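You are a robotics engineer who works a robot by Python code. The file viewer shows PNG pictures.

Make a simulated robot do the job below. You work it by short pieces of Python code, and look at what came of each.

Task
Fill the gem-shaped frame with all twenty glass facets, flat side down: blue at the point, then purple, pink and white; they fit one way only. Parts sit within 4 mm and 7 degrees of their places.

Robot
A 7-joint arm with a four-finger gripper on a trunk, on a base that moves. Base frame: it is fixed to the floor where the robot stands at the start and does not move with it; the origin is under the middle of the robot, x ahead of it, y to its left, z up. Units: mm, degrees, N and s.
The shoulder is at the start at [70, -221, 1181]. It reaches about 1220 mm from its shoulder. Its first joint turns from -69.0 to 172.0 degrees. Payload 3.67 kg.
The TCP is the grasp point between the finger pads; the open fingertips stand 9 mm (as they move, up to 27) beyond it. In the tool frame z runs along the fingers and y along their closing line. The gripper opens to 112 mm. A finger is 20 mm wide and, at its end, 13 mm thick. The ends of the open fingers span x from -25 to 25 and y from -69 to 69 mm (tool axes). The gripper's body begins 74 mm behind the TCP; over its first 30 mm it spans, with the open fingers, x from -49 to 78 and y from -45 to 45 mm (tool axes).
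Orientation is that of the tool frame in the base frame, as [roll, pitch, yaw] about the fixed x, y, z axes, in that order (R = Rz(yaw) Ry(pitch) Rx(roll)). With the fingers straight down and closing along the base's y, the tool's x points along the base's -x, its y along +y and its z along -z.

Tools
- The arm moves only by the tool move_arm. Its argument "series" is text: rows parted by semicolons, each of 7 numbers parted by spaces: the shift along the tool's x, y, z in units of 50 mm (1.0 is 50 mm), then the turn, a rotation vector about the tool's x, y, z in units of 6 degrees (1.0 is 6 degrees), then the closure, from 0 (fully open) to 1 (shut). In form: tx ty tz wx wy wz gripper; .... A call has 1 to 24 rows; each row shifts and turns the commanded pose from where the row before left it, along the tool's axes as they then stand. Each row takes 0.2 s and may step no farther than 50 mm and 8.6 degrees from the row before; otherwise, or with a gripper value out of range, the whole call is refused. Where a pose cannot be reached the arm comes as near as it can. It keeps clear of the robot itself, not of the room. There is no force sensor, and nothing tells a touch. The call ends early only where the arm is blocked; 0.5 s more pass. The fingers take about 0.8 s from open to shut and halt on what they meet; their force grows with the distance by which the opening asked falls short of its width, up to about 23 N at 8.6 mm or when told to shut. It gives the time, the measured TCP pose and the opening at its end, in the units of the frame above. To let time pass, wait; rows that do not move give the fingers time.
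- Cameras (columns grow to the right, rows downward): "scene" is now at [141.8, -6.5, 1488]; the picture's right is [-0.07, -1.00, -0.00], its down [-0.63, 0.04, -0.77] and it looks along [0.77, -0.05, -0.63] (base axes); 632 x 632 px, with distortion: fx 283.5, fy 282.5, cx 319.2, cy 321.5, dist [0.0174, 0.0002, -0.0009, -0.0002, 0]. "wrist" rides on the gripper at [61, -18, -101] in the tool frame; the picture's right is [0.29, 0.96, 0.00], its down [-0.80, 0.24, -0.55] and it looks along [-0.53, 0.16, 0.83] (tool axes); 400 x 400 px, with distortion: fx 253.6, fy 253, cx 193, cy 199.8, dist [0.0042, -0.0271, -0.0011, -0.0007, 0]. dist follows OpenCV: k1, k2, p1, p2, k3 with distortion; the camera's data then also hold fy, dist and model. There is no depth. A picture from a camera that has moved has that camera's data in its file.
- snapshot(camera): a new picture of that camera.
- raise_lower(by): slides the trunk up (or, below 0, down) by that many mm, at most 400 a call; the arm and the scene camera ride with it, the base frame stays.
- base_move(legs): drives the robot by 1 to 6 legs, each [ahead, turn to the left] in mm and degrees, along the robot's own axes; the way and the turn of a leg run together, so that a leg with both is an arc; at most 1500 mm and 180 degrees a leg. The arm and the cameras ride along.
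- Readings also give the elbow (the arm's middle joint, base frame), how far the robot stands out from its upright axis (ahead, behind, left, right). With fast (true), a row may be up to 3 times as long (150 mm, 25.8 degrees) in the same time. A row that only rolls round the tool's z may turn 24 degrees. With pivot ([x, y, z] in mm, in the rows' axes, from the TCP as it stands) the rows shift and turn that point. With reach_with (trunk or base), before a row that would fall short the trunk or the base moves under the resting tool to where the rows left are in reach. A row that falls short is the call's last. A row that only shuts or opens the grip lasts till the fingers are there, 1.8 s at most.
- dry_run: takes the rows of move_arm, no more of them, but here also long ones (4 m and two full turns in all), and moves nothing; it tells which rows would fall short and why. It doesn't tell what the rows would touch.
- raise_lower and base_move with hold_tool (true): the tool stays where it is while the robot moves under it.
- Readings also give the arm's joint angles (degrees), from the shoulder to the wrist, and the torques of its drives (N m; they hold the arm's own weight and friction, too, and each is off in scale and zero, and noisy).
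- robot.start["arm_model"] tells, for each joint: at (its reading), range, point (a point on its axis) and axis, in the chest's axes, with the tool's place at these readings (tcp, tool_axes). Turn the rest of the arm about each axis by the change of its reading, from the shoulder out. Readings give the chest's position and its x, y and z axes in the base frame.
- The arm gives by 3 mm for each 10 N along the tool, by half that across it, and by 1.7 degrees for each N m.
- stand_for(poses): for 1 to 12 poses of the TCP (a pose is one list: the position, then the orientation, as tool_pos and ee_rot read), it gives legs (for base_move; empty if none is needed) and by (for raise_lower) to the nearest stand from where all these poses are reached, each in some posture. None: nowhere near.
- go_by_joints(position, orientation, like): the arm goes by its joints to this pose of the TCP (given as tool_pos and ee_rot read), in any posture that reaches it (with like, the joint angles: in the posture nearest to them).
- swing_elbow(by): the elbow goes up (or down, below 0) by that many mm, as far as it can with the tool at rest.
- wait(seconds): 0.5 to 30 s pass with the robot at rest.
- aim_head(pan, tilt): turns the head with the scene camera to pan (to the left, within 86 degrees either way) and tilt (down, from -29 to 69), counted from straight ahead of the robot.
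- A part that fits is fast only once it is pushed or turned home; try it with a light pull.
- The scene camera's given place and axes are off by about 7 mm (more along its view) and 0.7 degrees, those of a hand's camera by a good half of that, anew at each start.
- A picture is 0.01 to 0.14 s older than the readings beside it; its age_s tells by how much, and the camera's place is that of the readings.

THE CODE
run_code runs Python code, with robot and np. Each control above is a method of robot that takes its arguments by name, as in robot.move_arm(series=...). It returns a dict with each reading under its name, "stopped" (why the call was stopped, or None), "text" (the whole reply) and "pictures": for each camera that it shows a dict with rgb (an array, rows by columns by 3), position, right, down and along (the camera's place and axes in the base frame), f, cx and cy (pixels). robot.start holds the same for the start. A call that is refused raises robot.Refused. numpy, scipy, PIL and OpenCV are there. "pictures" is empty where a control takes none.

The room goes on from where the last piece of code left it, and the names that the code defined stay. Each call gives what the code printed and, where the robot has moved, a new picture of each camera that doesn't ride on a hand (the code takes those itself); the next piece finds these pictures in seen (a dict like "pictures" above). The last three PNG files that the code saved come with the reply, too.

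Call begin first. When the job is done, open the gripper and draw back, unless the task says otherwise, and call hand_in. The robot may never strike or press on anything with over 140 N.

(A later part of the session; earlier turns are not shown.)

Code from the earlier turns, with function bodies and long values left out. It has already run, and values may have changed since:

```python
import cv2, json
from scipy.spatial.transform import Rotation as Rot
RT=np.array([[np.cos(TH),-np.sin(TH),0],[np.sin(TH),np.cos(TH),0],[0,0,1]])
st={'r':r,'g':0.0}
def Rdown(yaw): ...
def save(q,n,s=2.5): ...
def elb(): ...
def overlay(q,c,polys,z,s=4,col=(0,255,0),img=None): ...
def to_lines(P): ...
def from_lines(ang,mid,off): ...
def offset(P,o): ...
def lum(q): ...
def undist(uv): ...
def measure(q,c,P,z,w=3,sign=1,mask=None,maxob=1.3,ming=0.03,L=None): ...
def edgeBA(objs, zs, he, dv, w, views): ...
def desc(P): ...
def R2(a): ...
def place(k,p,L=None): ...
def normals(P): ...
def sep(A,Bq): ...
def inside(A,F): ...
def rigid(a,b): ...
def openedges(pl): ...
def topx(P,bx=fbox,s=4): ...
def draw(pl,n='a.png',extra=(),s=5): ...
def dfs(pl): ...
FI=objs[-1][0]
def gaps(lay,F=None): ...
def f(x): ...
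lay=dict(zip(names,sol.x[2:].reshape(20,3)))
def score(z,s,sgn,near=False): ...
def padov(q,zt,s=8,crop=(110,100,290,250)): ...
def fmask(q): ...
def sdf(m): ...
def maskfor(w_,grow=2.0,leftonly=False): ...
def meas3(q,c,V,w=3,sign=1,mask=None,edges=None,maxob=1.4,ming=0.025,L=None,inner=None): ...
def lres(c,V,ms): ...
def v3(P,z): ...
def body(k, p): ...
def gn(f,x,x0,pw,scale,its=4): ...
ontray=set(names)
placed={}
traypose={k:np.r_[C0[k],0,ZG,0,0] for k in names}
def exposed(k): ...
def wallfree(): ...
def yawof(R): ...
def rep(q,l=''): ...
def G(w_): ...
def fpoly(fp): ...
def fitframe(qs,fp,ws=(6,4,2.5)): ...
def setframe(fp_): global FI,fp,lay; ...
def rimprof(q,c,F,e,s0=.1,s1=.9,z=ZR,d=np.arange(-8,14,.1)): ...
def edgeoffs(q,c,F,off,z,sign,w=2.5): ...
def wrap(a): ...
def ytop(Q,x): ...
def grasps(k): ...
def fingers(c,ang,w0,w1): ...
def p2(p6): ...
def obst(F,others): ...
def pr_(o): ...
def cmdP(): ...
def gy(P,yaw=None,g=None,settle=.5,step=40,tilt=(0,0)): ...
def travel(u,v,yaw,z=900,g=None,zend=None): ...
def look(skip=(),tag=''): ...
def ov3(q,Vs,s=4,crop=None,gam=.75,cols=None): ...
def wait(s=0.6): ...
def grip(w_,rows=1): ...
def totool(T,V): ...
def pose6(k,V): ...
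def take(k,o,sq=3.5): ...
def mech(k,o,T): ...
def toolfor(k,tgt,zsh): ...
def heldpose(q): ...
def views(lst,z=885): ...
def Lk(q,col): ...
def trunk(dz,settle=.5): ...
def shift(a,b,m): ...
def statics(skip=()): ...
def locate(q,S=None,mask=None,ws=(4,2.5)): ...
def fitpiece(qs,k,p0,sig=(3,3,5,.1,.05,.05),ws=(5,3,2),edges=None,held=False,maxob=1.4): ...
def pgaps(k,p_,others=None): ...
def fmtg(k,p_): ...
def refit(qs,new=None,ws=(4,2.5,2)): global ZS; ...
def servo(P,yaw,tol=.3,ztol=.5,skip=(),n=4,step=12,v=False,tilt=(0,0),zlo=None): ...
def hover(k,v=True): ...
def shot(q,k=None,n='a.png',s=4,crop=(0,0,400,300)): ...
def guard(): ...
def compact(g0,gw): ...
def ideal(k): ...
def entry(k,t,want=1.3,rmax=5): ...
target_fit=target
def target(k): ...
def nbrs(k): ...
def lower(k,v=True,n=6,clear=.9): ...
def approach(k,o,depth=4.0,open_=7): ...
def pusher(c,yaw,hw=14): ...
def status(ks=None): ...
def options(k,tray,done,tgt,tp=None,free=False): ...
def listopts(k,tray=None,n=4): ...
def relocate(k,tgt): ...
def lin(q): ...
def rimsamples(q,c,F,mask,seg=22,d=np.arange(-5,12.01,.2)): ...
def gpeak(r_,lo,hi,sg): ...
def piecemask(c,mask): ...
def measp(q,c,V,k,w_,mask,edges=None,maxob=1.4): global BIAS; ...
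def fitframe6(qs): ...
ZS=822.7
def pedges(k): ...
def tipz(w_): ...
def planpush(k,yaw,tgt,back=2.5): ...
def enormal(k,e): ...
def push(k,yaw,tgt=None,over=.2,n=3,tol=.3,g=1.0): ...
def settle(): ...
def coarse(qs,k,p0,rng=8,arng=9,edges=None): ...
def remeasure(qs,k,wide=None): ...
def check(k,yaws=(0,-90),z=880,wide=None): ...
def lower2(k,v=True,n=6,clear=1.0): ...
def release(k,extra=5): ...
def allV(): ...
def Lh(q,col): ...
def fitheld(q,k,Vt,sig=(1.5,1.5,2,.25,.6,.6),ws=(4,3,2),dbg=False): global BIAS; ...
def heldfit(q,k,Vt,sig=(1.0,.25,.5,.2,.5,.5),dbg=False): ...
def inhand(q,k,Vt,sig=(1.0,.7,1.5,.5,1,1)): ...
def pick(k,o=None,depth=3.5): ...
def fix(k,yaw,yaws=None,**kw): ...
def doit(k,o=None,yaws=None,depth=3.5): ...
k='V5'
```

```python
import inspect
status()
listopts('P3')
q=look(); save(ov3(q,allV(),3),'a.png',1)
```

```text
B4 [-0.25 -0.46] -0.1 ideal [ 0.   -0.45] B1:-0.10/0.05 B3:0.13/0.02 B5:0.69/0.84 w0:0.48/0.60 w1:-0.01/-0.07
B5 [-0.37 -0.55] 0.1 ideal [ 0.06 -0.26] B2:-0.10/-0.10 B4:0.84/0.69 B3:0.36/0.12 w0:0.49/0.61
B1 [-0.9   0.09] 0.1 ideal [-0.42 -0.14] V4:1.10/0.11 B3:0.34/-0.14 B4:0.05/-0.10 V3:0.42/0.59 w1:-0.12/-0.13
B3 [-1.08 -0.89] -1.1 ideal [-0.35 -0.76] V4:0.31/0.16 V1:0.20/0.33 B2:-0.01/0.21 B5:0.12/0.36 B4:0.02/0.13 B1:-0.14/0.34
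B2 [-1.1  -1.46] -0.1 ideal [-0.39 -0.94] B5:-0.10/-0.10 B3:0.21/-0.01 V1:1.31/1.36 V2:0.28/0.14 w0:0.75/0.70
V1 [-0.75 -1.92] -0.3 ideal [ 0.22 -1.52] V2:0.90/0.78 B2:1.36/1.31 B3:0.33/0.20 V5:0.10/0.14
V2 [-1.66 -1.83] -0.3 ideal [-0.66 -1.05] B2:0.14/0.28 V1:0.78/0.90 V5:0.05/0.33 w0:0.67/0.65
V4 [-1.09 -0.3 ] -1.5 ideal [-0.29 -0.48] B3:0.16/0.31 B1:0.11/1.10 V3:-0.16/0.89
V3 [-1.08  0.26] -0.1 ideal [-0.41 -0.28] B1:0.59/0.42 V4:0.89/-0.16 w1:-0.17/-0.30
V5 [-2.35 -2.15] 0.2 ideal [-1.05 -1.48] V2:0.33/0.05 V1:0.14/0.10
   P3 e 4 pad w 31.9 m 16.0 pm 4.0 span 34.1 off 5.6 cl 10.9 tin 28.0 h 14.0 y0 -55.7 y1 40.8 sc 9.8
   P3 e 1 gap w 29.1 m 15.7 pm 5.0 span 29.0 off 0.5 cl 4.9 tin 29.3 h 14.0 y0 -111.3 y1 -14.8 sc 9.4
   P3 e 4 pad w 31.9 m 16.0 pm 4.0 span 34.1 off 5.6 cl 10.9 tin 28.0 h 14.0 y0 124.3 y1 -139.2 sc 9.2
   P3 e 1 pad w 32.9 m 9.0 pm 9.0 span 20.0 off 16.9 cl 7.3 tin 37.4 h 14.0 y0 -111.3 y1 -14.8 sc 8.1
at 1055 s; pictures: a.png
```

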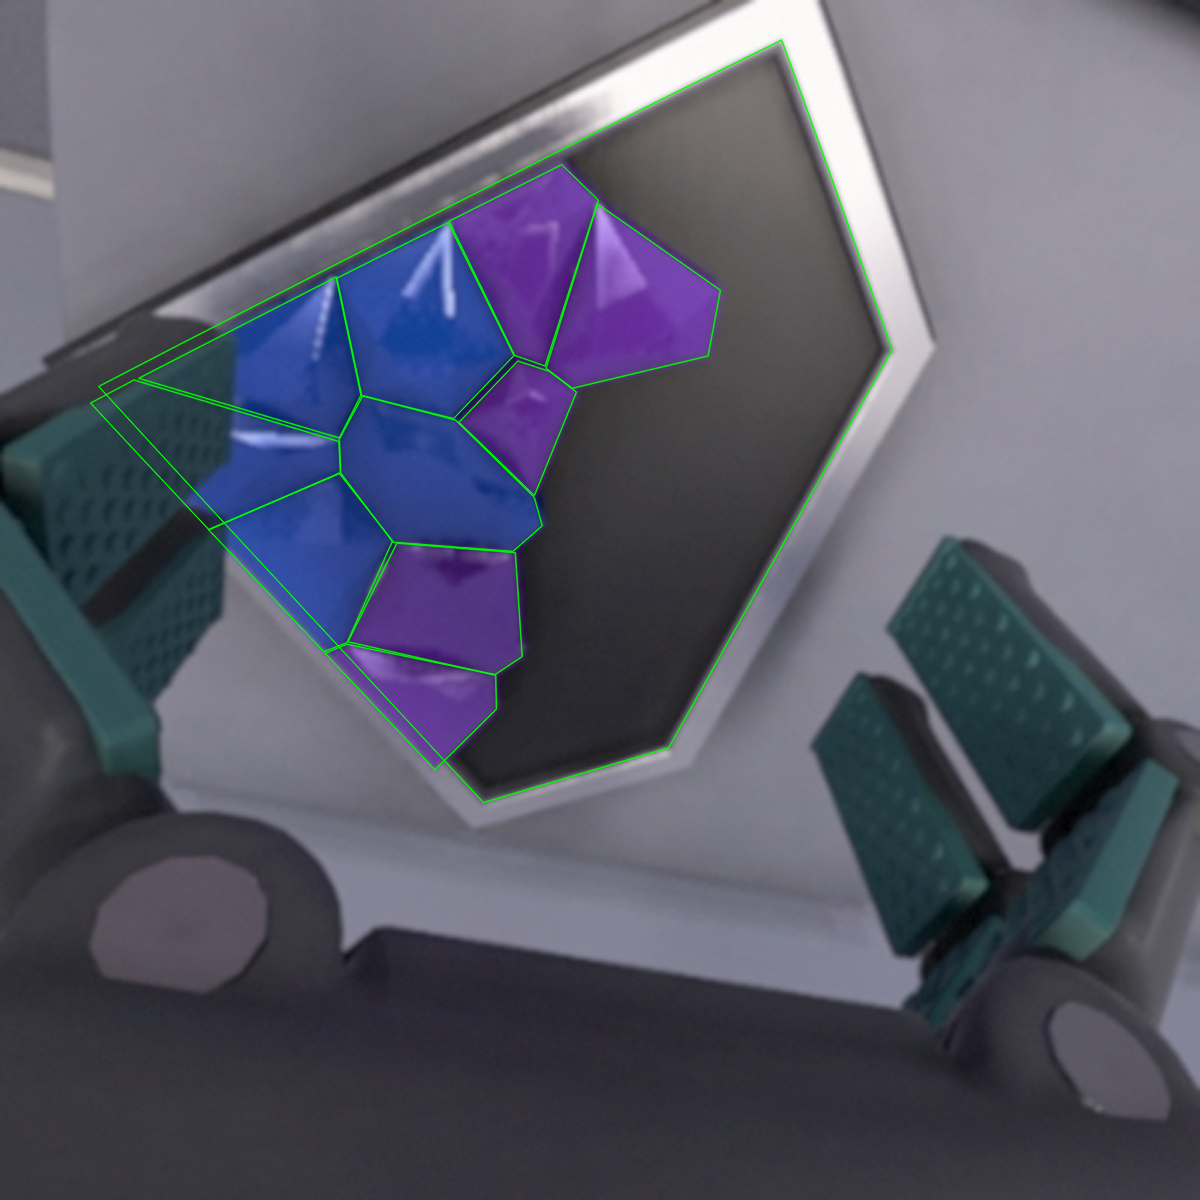

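```python
from PIL import Image
def drawlay(extra=None,name='lay.png',S=4.2):
    c=FI.mean(0); im=np.full((1000,1200,3),255,np.uint8)
    def px(P): P=np.atleast_2d(P); return np.round(np.c_[600-(P[:,1]-c[1])*S,560-(P[:,0]-c[0])*S]).astype(np.int32)
    cv2.polylines(im,[px(FI)],True,(0,0,0),2)
    col={'B':(60,90,220),'V':(150,70,200),'P':(255,170,200),'W':(230,230,230)}
    for k in lay:
        P=place(k,p2(placed[k]) if k in placed else lay[k]); cv2.fillPoly(im,[px(P)],col[k[0]]); cv2.polylines(im,[px(P)],True,(0,0,0),1)
        cv2.putText(im,k,tuple(px(P.mean(0))[0]+[-12,5]),0,.7,(0,0,0),2)
        if k not in placed:
            for e in range(len(P)):
                m=(P[e]+P[(e+1)%len(P)])/2; m=m+(P.mean(0)-m)/np.linalg.norm(P.mean(0)-m)*3; cv2.putText(im,str(e),tuple(px(m)[0]+[-4,4]),0,.4,(200,0,0),1)
    for P in (extra or []): cv2.polylines(im,[px(P)],True,(0,160,0),2)
    Image.fromarray(im).save(name)
o=options('P3',ontray,{j:p2(v) for j,v in placed.items()},target('P3')[0])[0]
drawlay(fingers(o['c1'],o['y1'],o['w'],o['w']))
print(FI.round(1))
for k in ['P3','P2','P5','P4','P1','W4','W2','W1','W5','W3']: print(k,lay[k].round(2),traypose[k].round(1))
```

```text
[[ 717.8 -587. ]
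 [ 601.4 -687.3]
 [ 712.2 -793.2]
 [ 759.9 -753.7]
 [ 763.6 -629.3]]
P3 [ 715.27 -608.85    1.68] [ 673.8 -400.1    0.   817.4    0.     0. ]
P2 [ 716.48 -769.03    2.22] [ 862.6 -505.8    0.   817.4    0.     0. ]
P5 [ 724.49 -744.34    1.04] [ 644.2 -515.5    0.   817.4    0.     0. ]
P4 [ 718.4  -704.71   -3.01] [ 648.  -323.5    0.   817.4    0.     0. ]
P1 [ 714.59 -662.54    1.77] [ 899.4 -421.3    0.   817.4    0.     0. ]
W4 [ 732.2  -676.51    2.92] [ 709.4 -448.9    0.   817.4    0.     0. ]
W2 [ 744.42 -734.59   -1.76] [ 819.9 -312.5    0.   817.4    0.     0. ]
W1 [ 743.73 -631.09   -1.49] [ 838.5 -370.6    0.   817.4    0.     0. ]
W5 [ 748.86 -701.      0.74] [ 634.3 -459.6    0.   817.4    0.     0. ]
W3 [ 748.59 -661.51   -2.43] [ 763.4 -302.4    0.   817.4    0.     0. ]
at 1055 s; pictures: lay.png
```

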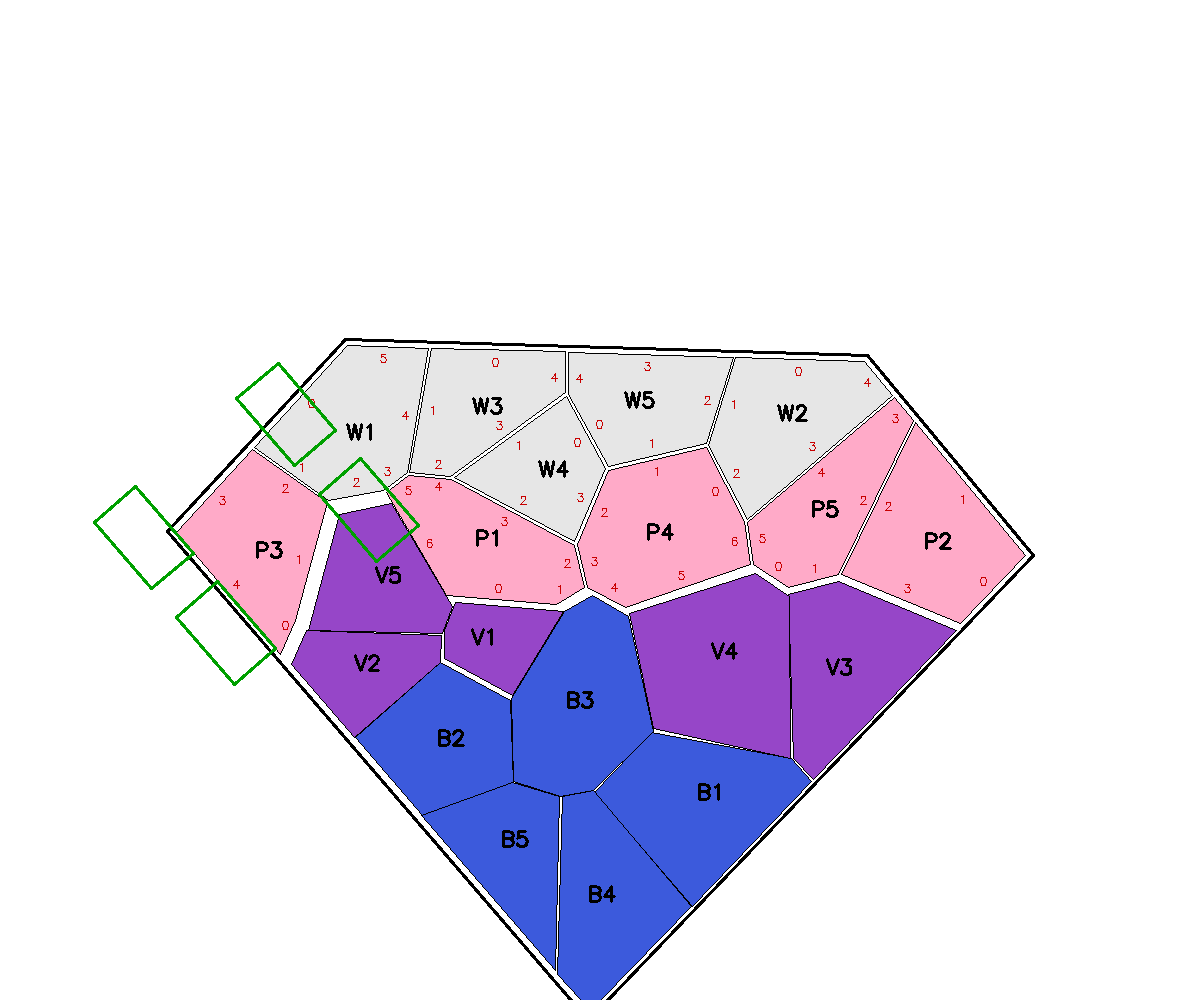

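```python
k='P3'; o=options(k,ontray,{j:p2(v) for j,v in placed.items()},target(k)[0])[0]
pick(k,o); q=hover(k,v=False)
save(ov3(q,allV()+[body(k,heldpose(q))],3,(0,60,400,250)),'b.png',1)
```

```text
P3 e 4 pad w 31.9 m 16.0 pm 4.0 span 34.1 off 5.6 cl 10.9 tin 28.0 h 14.0 y0 -55.7 y1 40.8 sc 9.8
P3 moved [ 0.03 -0.02 -0.09] 97 0.09 | !! pose error [-3.9 -0.4 -3.2  0.1 -0.2  0.3]
at grasp [0.6  0.33 0.31] (245, 0.07)
closed w 32.2 of 31.9 shift [ 0.64  0.   -0.1 ] 100 0.1 [0.06 0.06 0.19]
!! pose error [-3.8 -0.2 -2.4  0.1 -0.2  0.2]
lifted w 32.2 slip [ 0.35  0.2   0.62 -0.94  0.49  0.27] 80 0.14 [0.23 0.09 0.38 0.33 0.78 0.93] shoulder z in tool 24.61
in hand vs grasp model [ 0.31 -0.18  0.39 -0.19  0.29 -0.1 ] 96 0.18 [0.15 0.07 0.26] | at closing [ 0.36 -0.18 -0.  ]
target [-1.38 -1.07] V2:1.61/1.67 V5:2.14/2.15 w4:2.12/2.20 w0:0.15/0.20 | entry [ 0.97 -0.71] V2:1.36/1.42 V5:1.71/1.71 w4:1.98/2.06 w0:1.32/1.37
slip [-0.07  0.23 -0.66  0.61  0.33 -0.09] 67 {'F': 49, 'P5': 72, 'W5': 19, 'B3': 7, 'V1': 22, 'V2': 7, 'V5': 25} w 32.2
at 1080 s; pictures: scene, h.png, b.png
```

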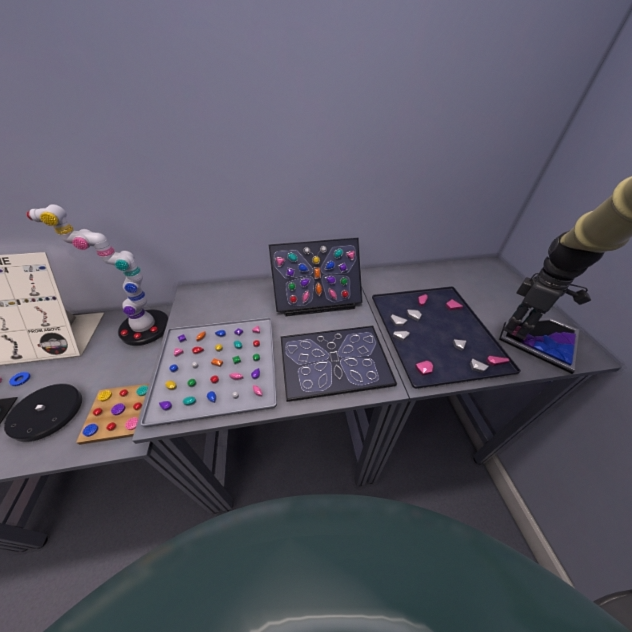

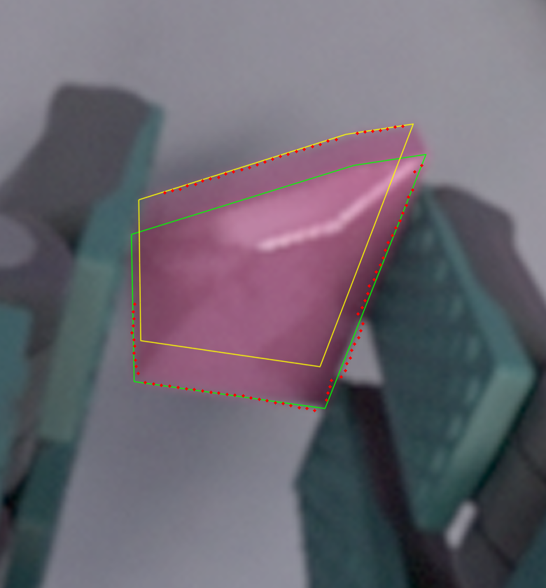

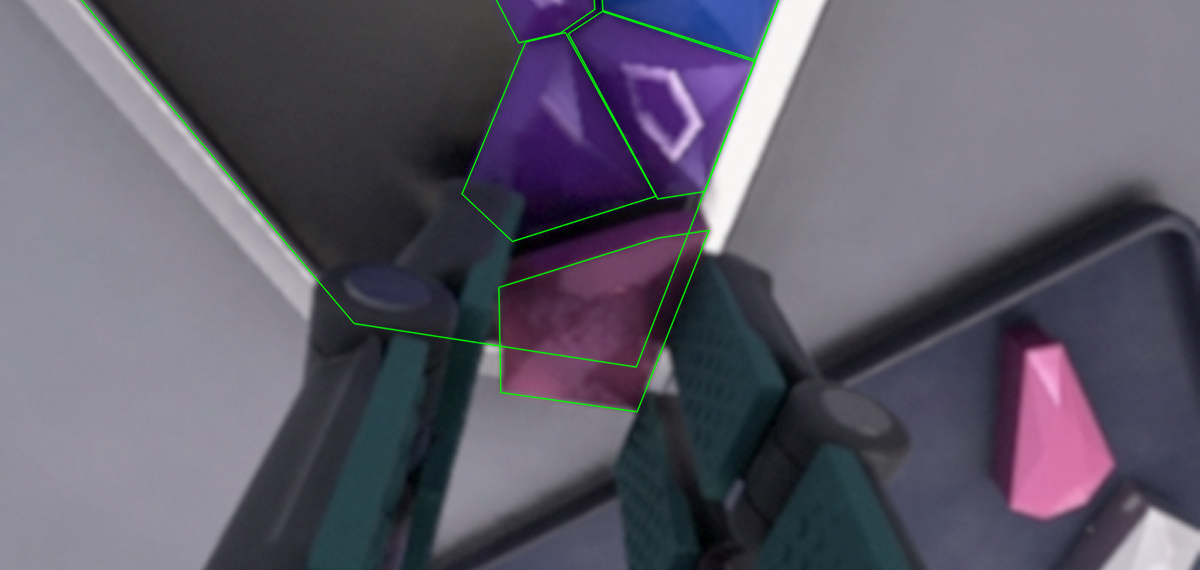

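```python
def finish(k,extra=22,yaws=None,n=6):
    q,ok=lower2(k,n=n)
    a=ov3(q,allV()+[body(k,heldpose(q))],3,(0,60,400,250))
    if not ok: print('!! blocked?'); save(a,'b.png',1); return False
    release(k,extra=min(extra,66-st['o']['w'])); save(np.vstack([a,ov3(st['qr'],allV(),3,(0,60,400,250))]),'b.png',.8)
    y=st['yaw']; check(k,yaws or ((-90,0) if y<-45 else (0,-90))); status([k]+nbrs(k)); print([(e,round(enormal(k,e))) for e in exposed(k)]); return True
finish('P3')
```

```text
obstacle 14 drop 6.3
   servo [ 720.6 -608.7  859.9] [ 0.2  -0.45 -0.32] -0.30 n 179 mad 0.07 [0.05 0.08 0.11]
in mouth [-0.1  -0.58  0.36] slip [ 0.34  0.21  0.4  -0.16  0.17 -0.39] V2:0.91/1.01 V5:1.10/1.26 w4:2.50/2.44 w0:1.76/1.62
tool at opening [ 0.22  0.47 -0.28]
!! pose error [-2.5 -1.9 -3.6 -0.1 -0.2  0.3]
   P3 moved [0.08 1.82 0.98] 31
refit n 444 mad 0.04 frame [-0.03 -0.06 -0.  ] ZS 822.71 new z/tilt [-0.91  0.51  0.97] [1.21 2.9  2.81] moved {'P3': [0.32, -0.24, -0.65]}
P3 off nominal [-0.06 -0.68] 0.05 deg V2:2.44/2.49 V5:2.89/2.83 w4:0.93/1.02 w0:0.71/0.78
P3 [-0.06 -0.68] 0.1 ideal [1.33 0.39] V2:2.44/2.49 V5:2.89/2.83 w4:0.93/1.02 w0:0.71/0.78
V2 [-1.64 -1.77] -0.3 ideal [-0.64 -1.  ] B2:0.14/0.28 V1:0.78/0.89 V5:0.17/0.39 P3:2.49/2.44 w0:0.64/0.63
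V5 [-2.23 -2.18] 0.1 ideal [-0.94 -1.51] P3:2.83/2.89 V2:0.39/0.17 V1:0.09/0.05
[(2, -35)]
at 1092 s; pictures: scene, b.png, a.png
```

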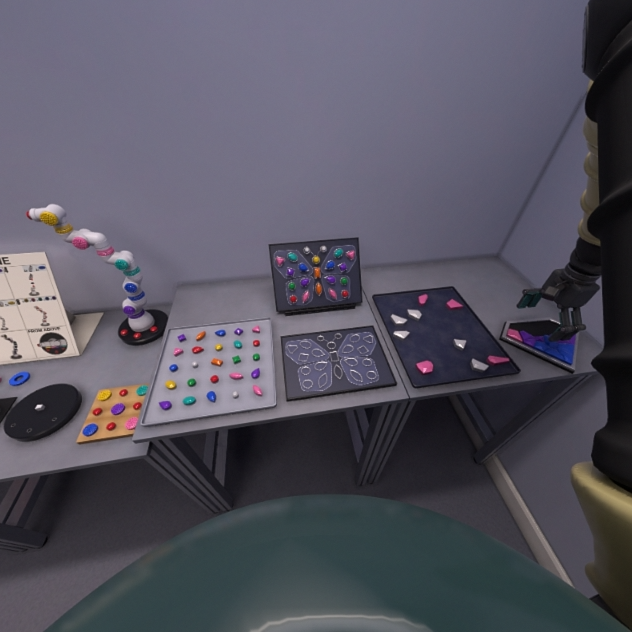

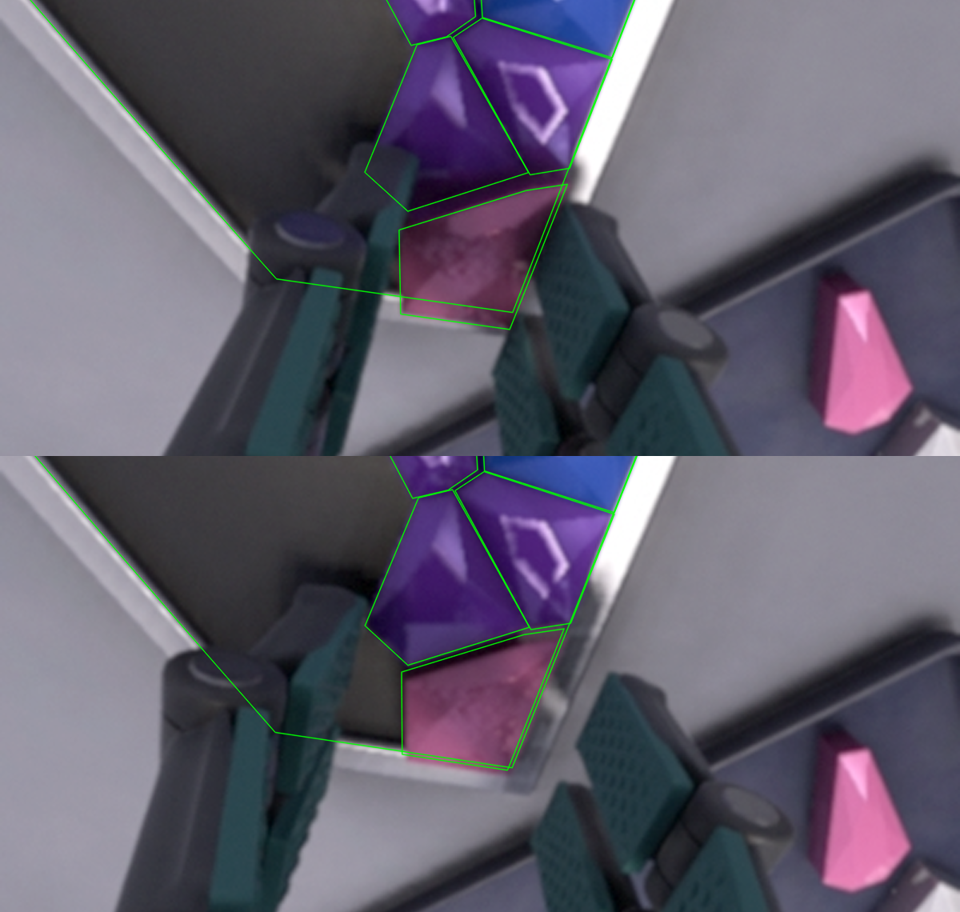

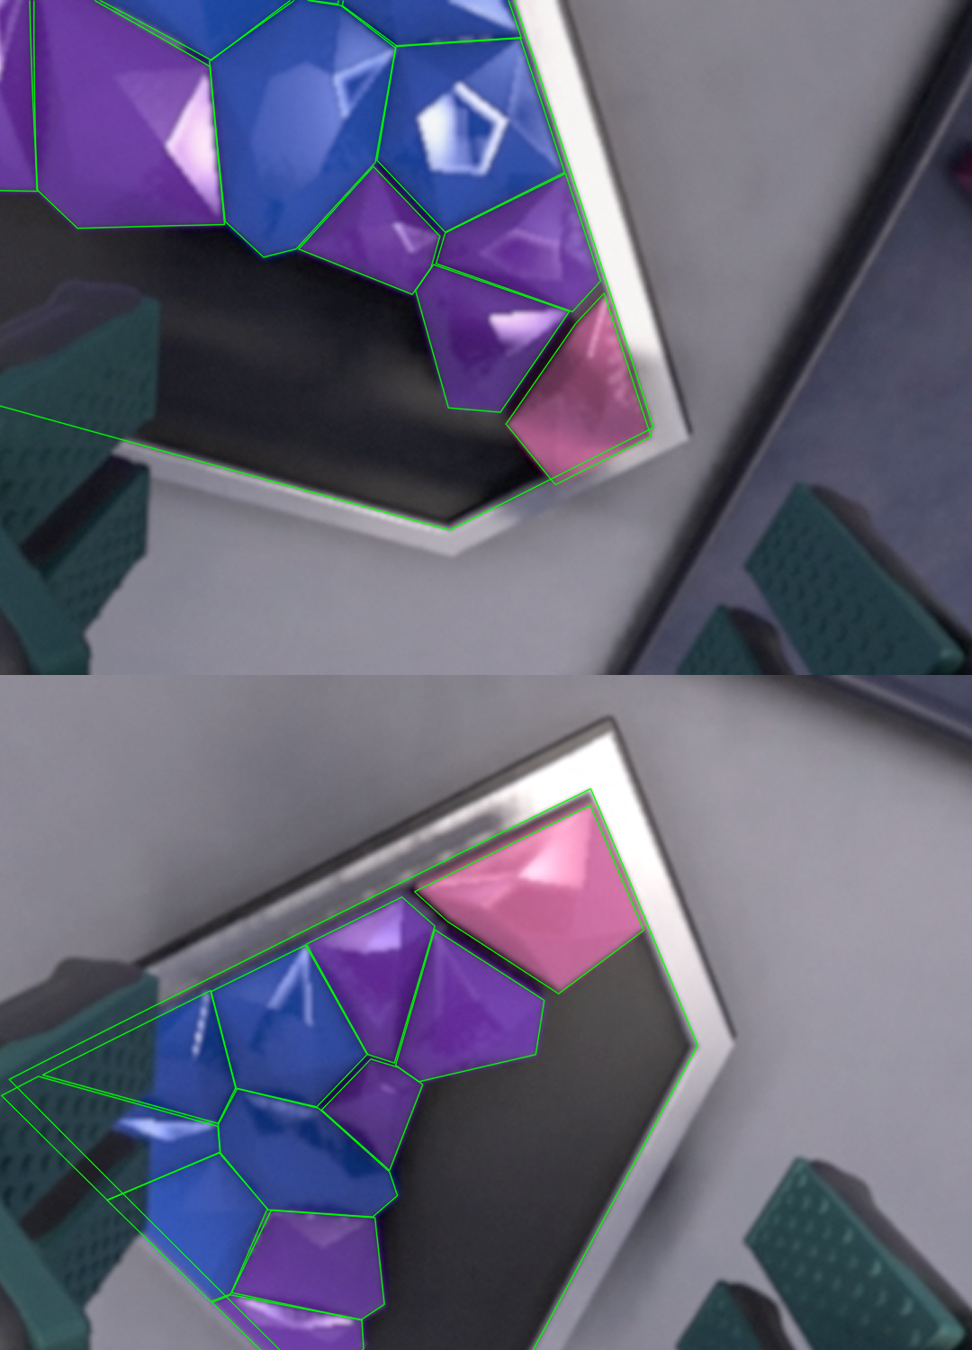

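```python
print([(e,round(enormal('V5',e))) for e in exposed('V5')])
tg=lay['V5']+np.array([-2.0,-0.7,0]); print(fmtg('V5',tg))
e=[e for e in exposed('V5') if enormal('V5',e)<-30][0]
print(planpush('V5',enormal('V5',e),tg))
fix('V5',enormal('V5',e),tgt=tg)
```

```text
[(0, 11), (4, -59)]
P3:1.30/1.43 V2:0.54/0.40 V1:1.56/1.53
(np.float64(7.993736304361985), array([ 727.03825352, -671.42540791]), array([ 726.01783221, -667.81835484]), np.float64(1.2057123606252844))
push V5 score 8.0 clearance 1.2 yaw -59
  down [0.05 0.45 0.88]
  tool [ 0.05 -0.38  0.49] piece [-0.53 -0.07 -0.32] rem -0.13 [0.09 0.29 0.99] 14
!! pose error [-3.8  0.9 -2.5 -0.2  0.1  0.1]
   V5 moved [0.   0.51 0.47] 60
refit n 475 mad 0.05 frame [ 0.04 -0.05 -0.  ] ZS 822.71 new z/tilt [0.44 0.18 0.19] [0.62 2.1  1.95] moved {'V5': [-0.03, -0.05, 0.06], 'P3': [-0.25, 0.18, 0.03]}
V5 off nominal [-2.61 -0.25] 0.21 deg P3:1.22/1.26 V2:0.02/-0.24 V1:1.70/1.65
V5 [-2.61 -0.25] 0.2 ideal [-1.31  0.42] P3:1.22/1.26 V2:0.09/-0.10 V1:1.70/1.65
P3 [-0.35 -0.44] 0.1 ideal [1.03 0.62] V2:2.52/2.59 V5:1.26/1.22 w4:0.95/1.05 w0:0.34/0.43
V2 [-1.79 -1.71] -0.1 ideal [-0.79 -0.94] B2:0.10/0.17 V1:0.81/0.91 V5:-0.10/0.09 P3:2.59/2.52 w0:0.47/0.51
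V1 [-0.63 -1.82] -0.4 ideal [ 0.34 -1.42] V2:0.91/0.81 B2:1.47/1.45 B3:0.35/0.25 V5:1.65/1.70
at 1110 s; pictures: scene, a.png
```

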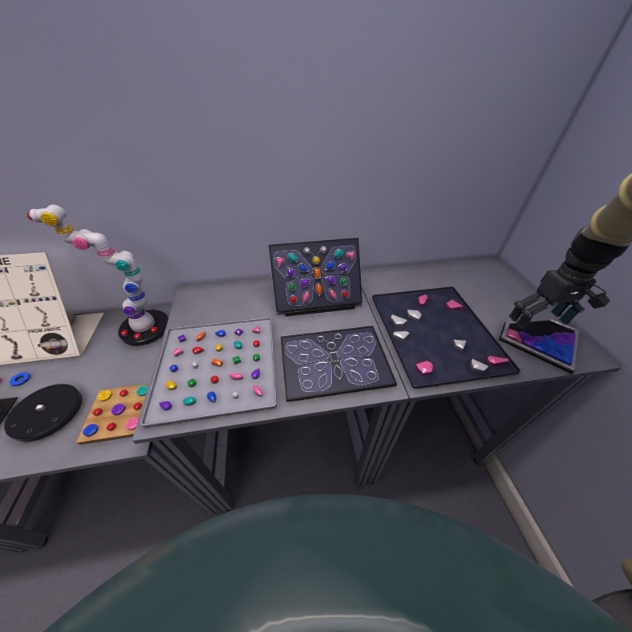

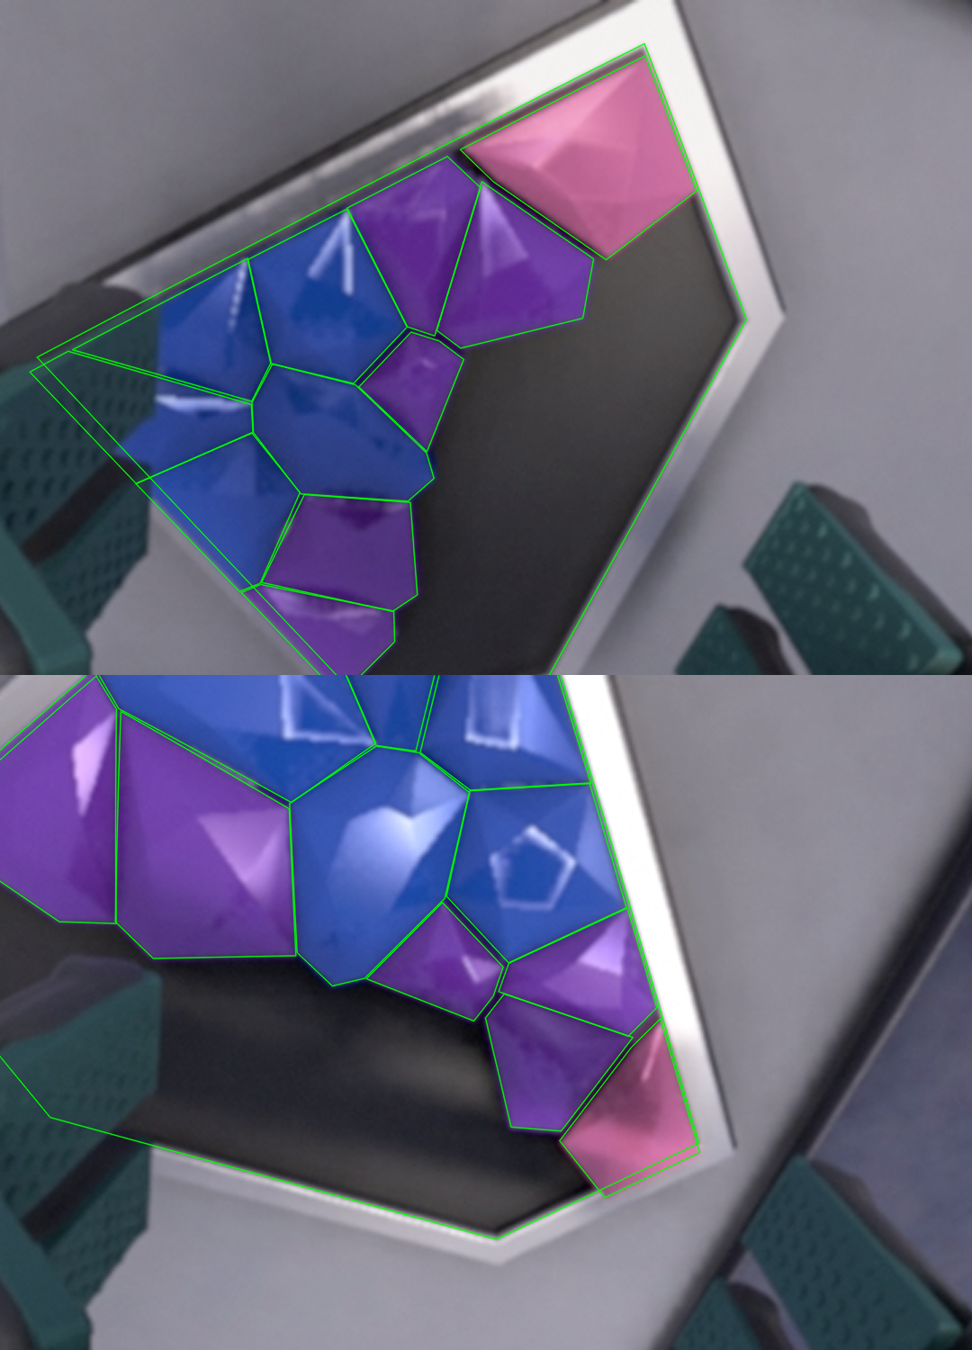

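```python
k='P2'; listopts(k); t,en=target(k); print((t-lay[k]).round(2),fmtg(k,t)); print((en-lay[k]).round(2),fmtg(k,en)); e2=entry(k,t); print((e2-lay[k]).round(2),fmtg(k,e2))
o=options(k,ontray,{j:p2(v) for j,v in placed.items()},t)[0]
drawlay(fingers(o['c1'],o['y1'],o['w'],o['w']))
```

```text
P2 e 2 pad w 37.3 m 16.0 pm 4.0 span 39.1 off -3.2 cl 20.0 tin 1.6 h 14.0 y0 -152.7 y1 -25.7 sc 10.1
   P2 e 1 pad w 36.6 m 16.0 pm 4.0 span 40.2 off 2.2 cl 20.0 tin 16.2 h 14.0 y0 92.6 y1 -140.4 sc 9.7
   P2 e 1 gap w 32.3 m 21.9 pm 5.0 span 41.1 off -3.8 cl 20.0 tin 10.1 h 14.0 y0 92.6 y1 -140.4 sc 8.3
   P2 e 3 pad w 40.2 m 2.6 pm 9.0 span 30.5 off -0.0 cl 20.0 tin -2.0 h 14.0 y0 121.0 y1 -112.1 sc 3.2
[-0.94  0.85  0.  ] V3:0.85/0.68 w1:0.21/0.20 w2:1.65/1.57
[0.13 1.4  0.  ] V3:1.63/1.46 w1:1.34/1.34 w2:1.38/1.31
[0.13 1.4  0.  ] V3:1.63/1.46 w1:1.34/1.34 w2:1.38/1.31
at 1110 s; pictures: lay.png
```

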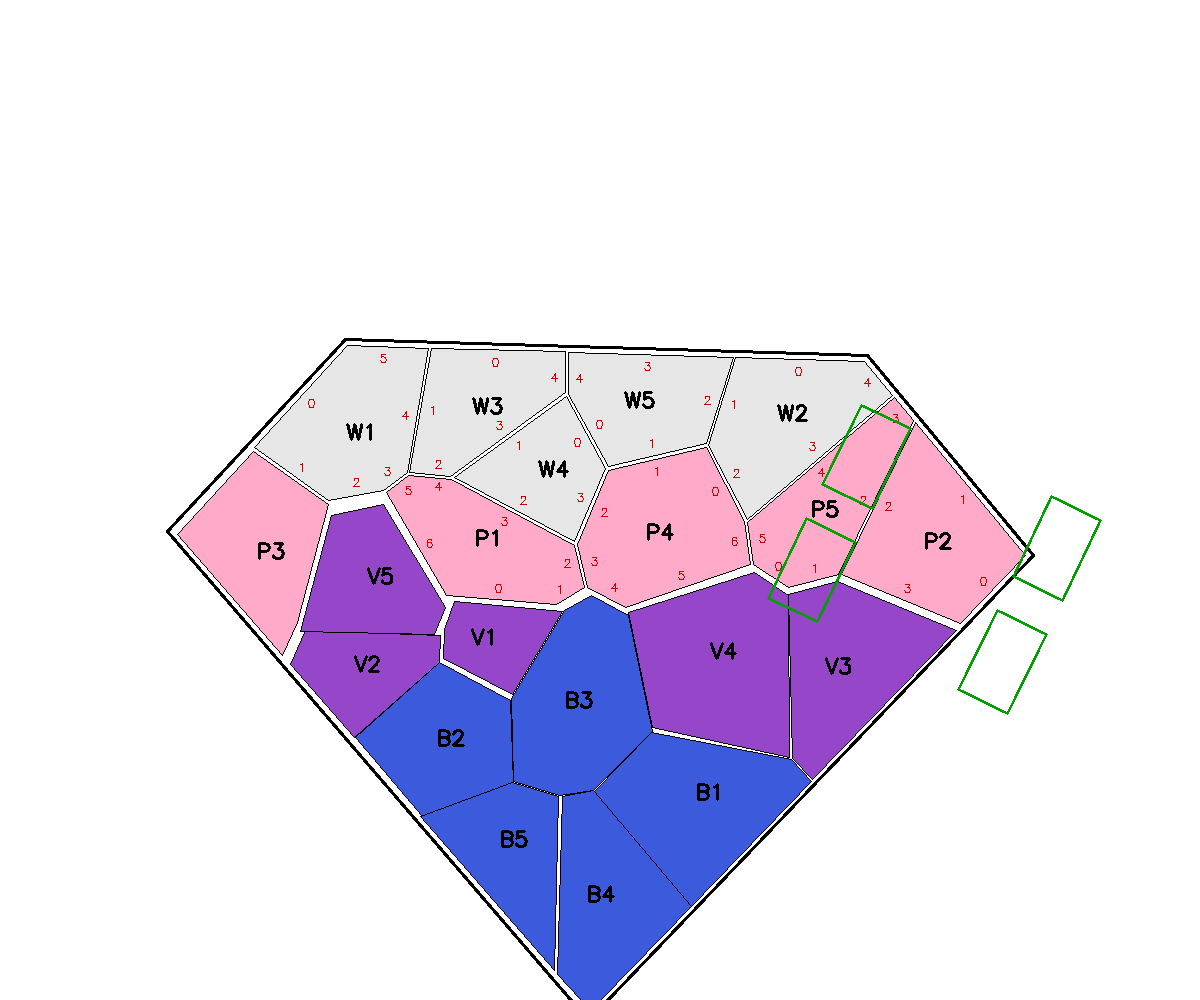

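```python
k='P2'; pick(k,o); q=hover(k,v=False); print('elbow',elb().round(0))
save(ov3(q,allV()+[body(k,heldpose(q))],3,(0,0,400,300)),'b.png',1)
```

```text
P2 e 2 pad w 37.3 m 16.0 pm 4.0 span 39.1 off -3.2 cl 20.0 tin 1.6 h 14.0 y0 -152.7 y1 -25.7 sc 10.1
!! pose error [-3.6 -2.1 -2.5 -0.  -0.1  0.2]
!! pose error [-3.6 -1.  -2.7 -0.  -0.1  0.2]
P2 moved [ 0.09 -0.15 -0.04] 102 0.13 | !! pose error [-3.6 -0.6 -2.7 -0.  -0.1  0.1]
!! pose error [-3.8 -0.3 -3.1  0.  -0.1  0.1]
at grasp [-0.09  0.67  0.15] (53, 0.08)
closed w 37.8 of 37.3 shift [-0.72  0.4   0.19] 109 0.13 [0.06 0.07 0.21]
!! pose error [-2.8 -0.2 -3.8  0.1  0.   0.2]
lifted w 37.8 slip [ 0.4   0.12 -0.21 -0.59 -0.25  0.96] 87 0.12 [0.24 0.15 0.33 0.35 0.79 0.76] shoulder z in tool 23.18
in hand vs grasp model [ 0.47  0.03 -0.35 -0.01 -0.08  0.23] 78 0.09 [0.15 0.11 0.28] | at closing [ 0.46 -0.27  0.03]
target [-0.94  0.85] V3:0.85/0.68 w1:0.21/0.20 w2:1.65/1.57 | entry [1.07 0.54] V3:1.63/1.46 w1:1.34/1.34 w2:1.38/1.31
!! pose error [-5.2  0.4 -1.3 -0.1  0.  -0.2]
slip [ 0.31 -0.06 -0.03 -0.45  0.51 -0.18] 75 {'F': 36, 'B3': 12, 'V1': 18, 'V4': 25, 'V3': 26} w 37.8
elbow [ 470. -520. 1412.]
at 1144 s; pictures: scene, h.png, b.png
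```

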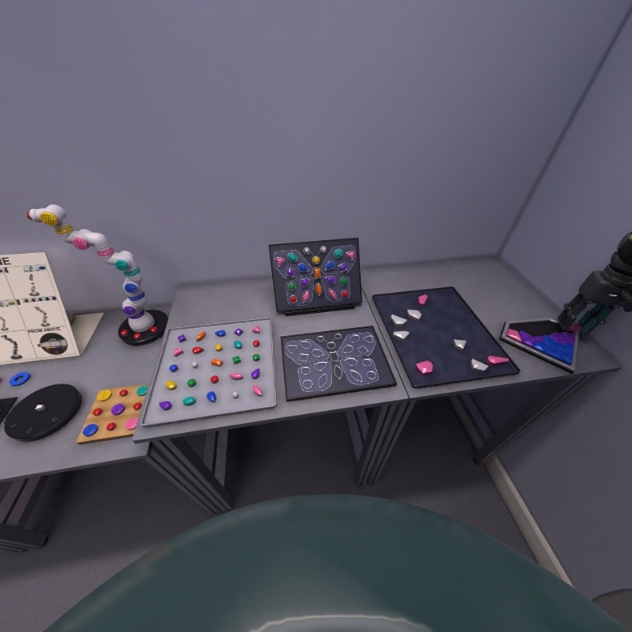

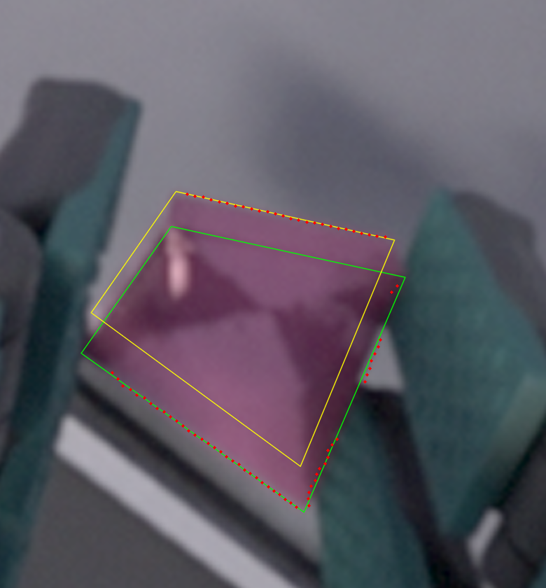

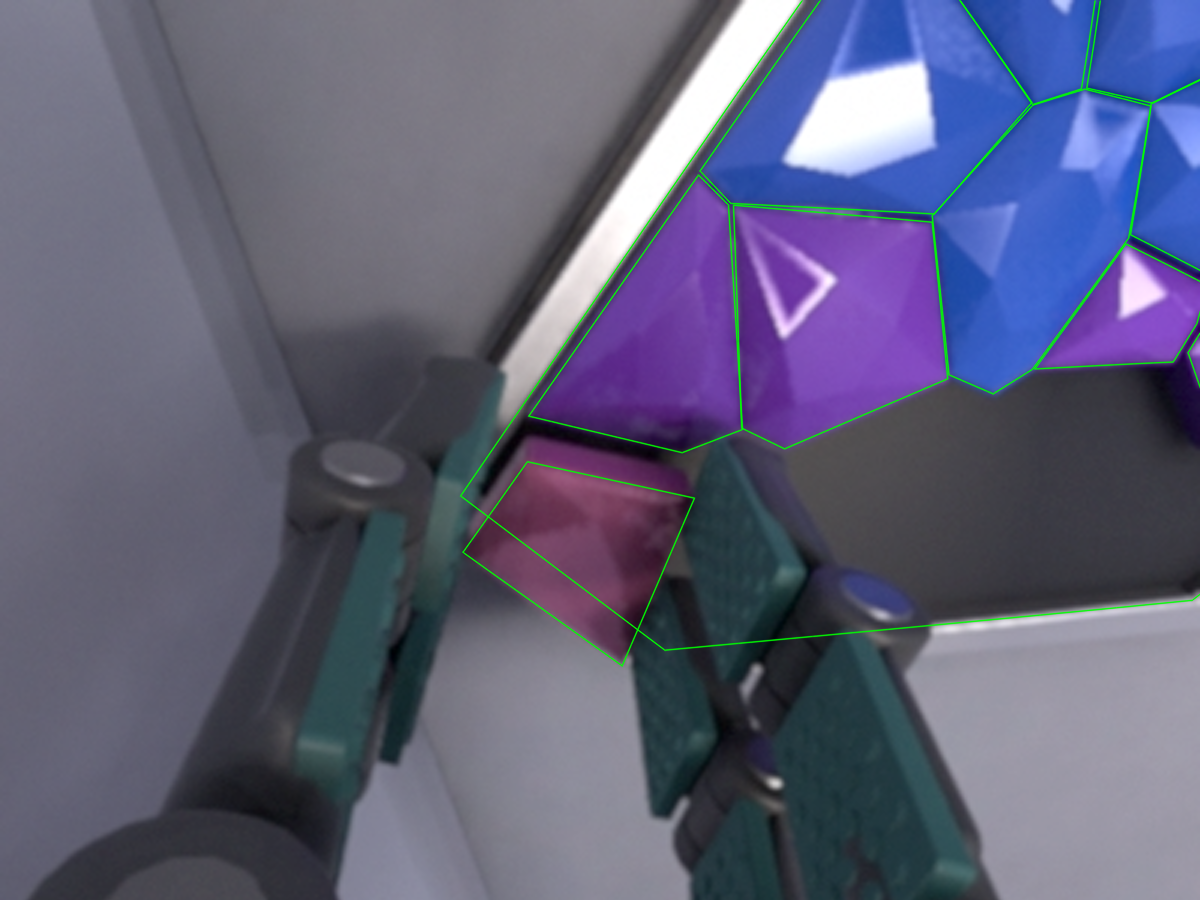

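```python
finish('P2',extra=16)
```

```text
obstacle 14 drop 7.3
   servo [ 712.  -769.2  858.6] [ 0.93  0.06 -0.49] -0.12 n 101 mad 0.05 [0.15 0.17 0.33]
   servo [ 712.  -769.2  858.6] [ 0.86  0.21 -0.18] -0.12 n 100 mad 0.06 [0.15 0.17 0.33]
   servo [ 712.  -769.2  858.6] [ 0.03  0.66 -0.36] -0.12 n 91 mad 0.06 [0.16 0.21 0.37]
   servo [ 712.  -769.2  858.6] [ 0.18 -0.92  0.01] -0.16 n 94 mad 0.05 [0.16 0.19 0.35]
   servo [ 712.  -769.2  858.6] [-0.49  0.12 -1.08] -0.18 n 91 mad 0.05 [0.16 0.21 0.37]
   servo [ 712.  -769.2  858.6] [-1.27 -0.24  0.27] 0.40 n 92 mad 0.06 [0.16 0.21 0.37]
in mouth [-0.35  0.67 -0.34] slip [ 0.17 -0.14  0.1  -0.19 -0.03  0.17] V3:0.97/0.88 w1:1.62/1.56 w2:2.22/2.04
tool at opening [ 0.26 -0.54  0.21]
   P2 moved [-1.53  0.11  1.59] 56
refit n 349 mad 0.06 frame [ 0.41 -0.09  0.01] ZS 822.69 new z/tilt [0.29 0.36 0.04] [0.76 2.45 1.38] moved {'V3': [-0.36, -0.09, 0.03], 'P2': [-0.06, -0.15, -0.01]}
P2 off nominal [-2.27  2.16] 1.48 deg V3:0.20/-0.71 w1:-0.01/0.54 w2:3.07/4.02
P2 [-1.93  2.01] 1.5 ideal [-1.    1.16] V3:0.75/-0.11 w1:0.12/0.66 w2:2.74/3.69
V3 [-1.84  0.88] -0.1 ideal [-1.17  0.34] B1:0.11/-0.07 P2:-0.11/0.75 V4:0.36/-0.32 w1:-0.24/-0.37
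[(2, 64)]
at 1164 s; pictures: scene, b.png, a.png
```

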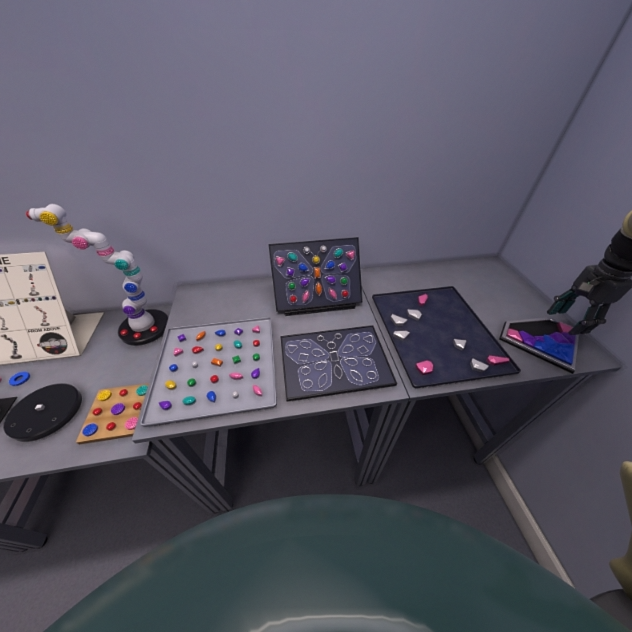

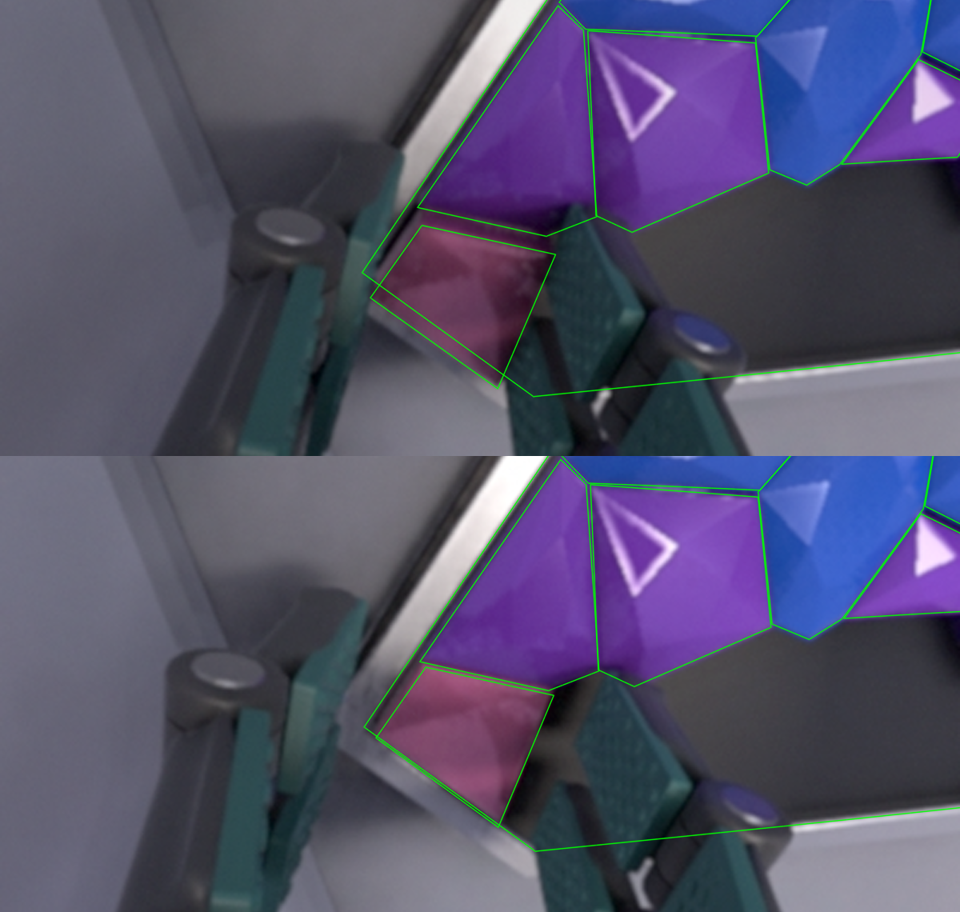

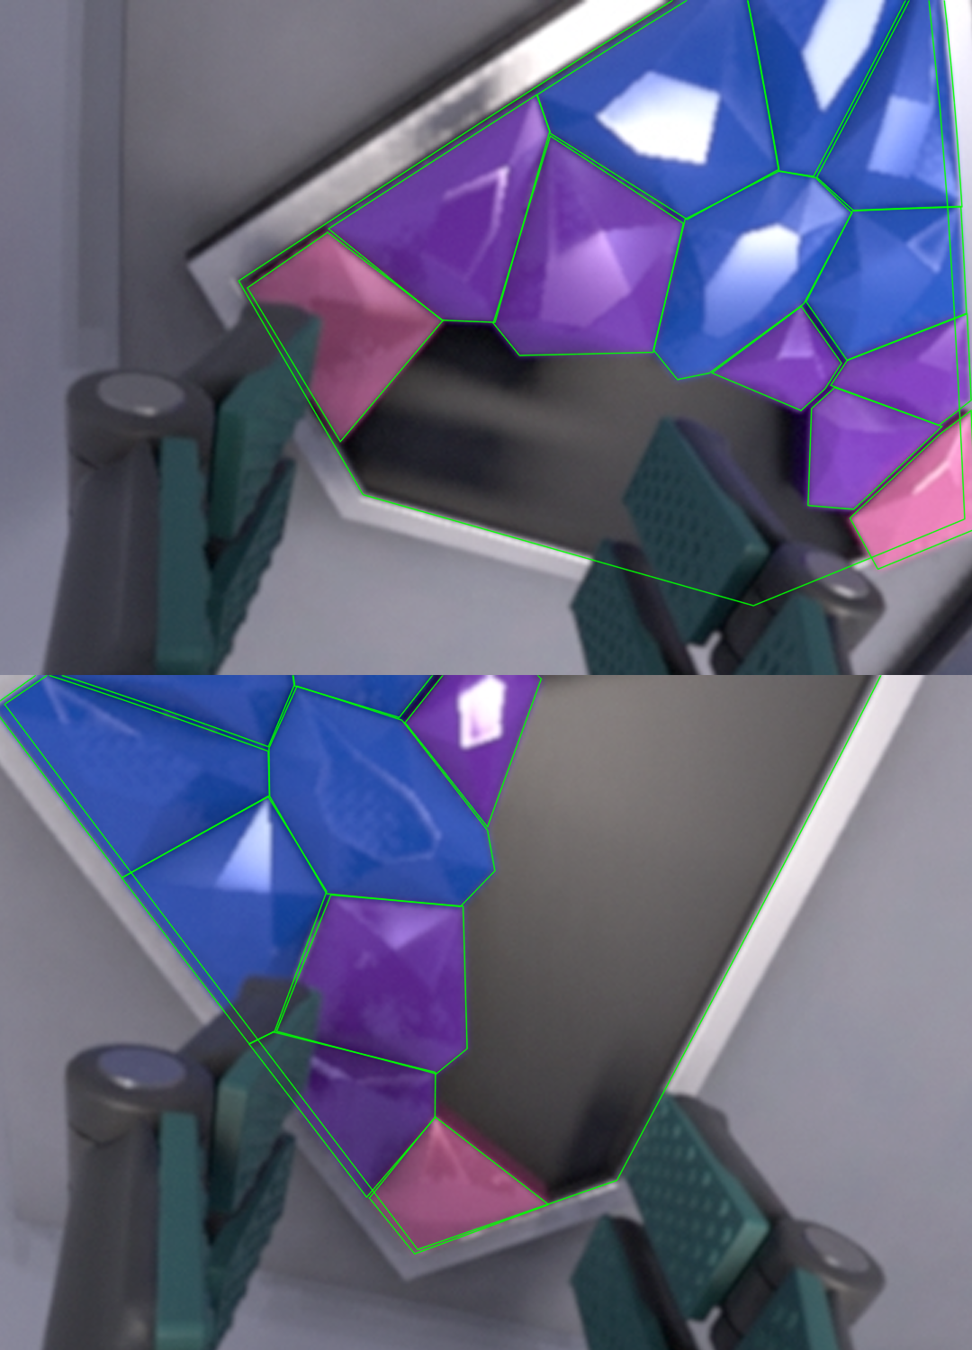

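```python
CT=np.array([24.5,0,26.1])
def Rtl(yaw,td):
    n=np.array([np.cos(np.radians(yaw)),np.sin(np.radians(yaw))]); tl=(td*n[1],-td*n[0])
    return Rot.from_rotvec(np.radians([tl[0],tl[1],0])).as_matrix()@RT.T@Rdown(yaw),tl
def tipon(k,yaw,off=(0,0),td=12,zc=None):
    R,tl=Rtl(yaw,td); c=np.r_[placed[k][:2]+off,ZS+3 if zc is None else zc]; P=c-R@CT; st['dr']=dict(k=k,P=P,tl=tl,yaw=yaw,c=c)
    travel(P[0],P[1],yaw,g=1.0); gy(P+[0,0,22],yaw,tilt=tl,step=12); st['b']=np.zeros(3); st['nb']=0; st['by']=0
    servo(P+[0,0,9],yaw,tol=.8,ztol=1,n=1,tilt=tl)
    q,e=servo(P+[0,0,3],yaw,tol=1.0,ztol=.8,n=3,tilt=tl,v=True); return q
q=tipon('P2',-30,(0,3)); 
im=ov3(q,allV()+[v3(np.array([[-1,0],[0,1],[1,0],[0,-1.]])+st['dr']['c'][:2],ZS+3)],3,(0,0,400,300)); save(im,'a.png',1); print(q['np'],elb().round(0))
```

```text
!! pose error [-4.3 -1.1 -3.1 -0.1  0.1 -0.1]
!! pose error [-4.3 -0.2 -1.2 -0.3  0.1  0. ]
   servo [ 731.  -773.5  859.3] [ 0.04 -0.52  0.76] 0.06 n 140 mad 0.06 [0.11 0.06 0.23]
{'F': 57, 'B3': 14, 'V1': 2, 'V4': 37, 'V3': 11, 'P2': 19} [ 451. -521. 1429.]
at 1173 s; pictures: scene, a.png
```

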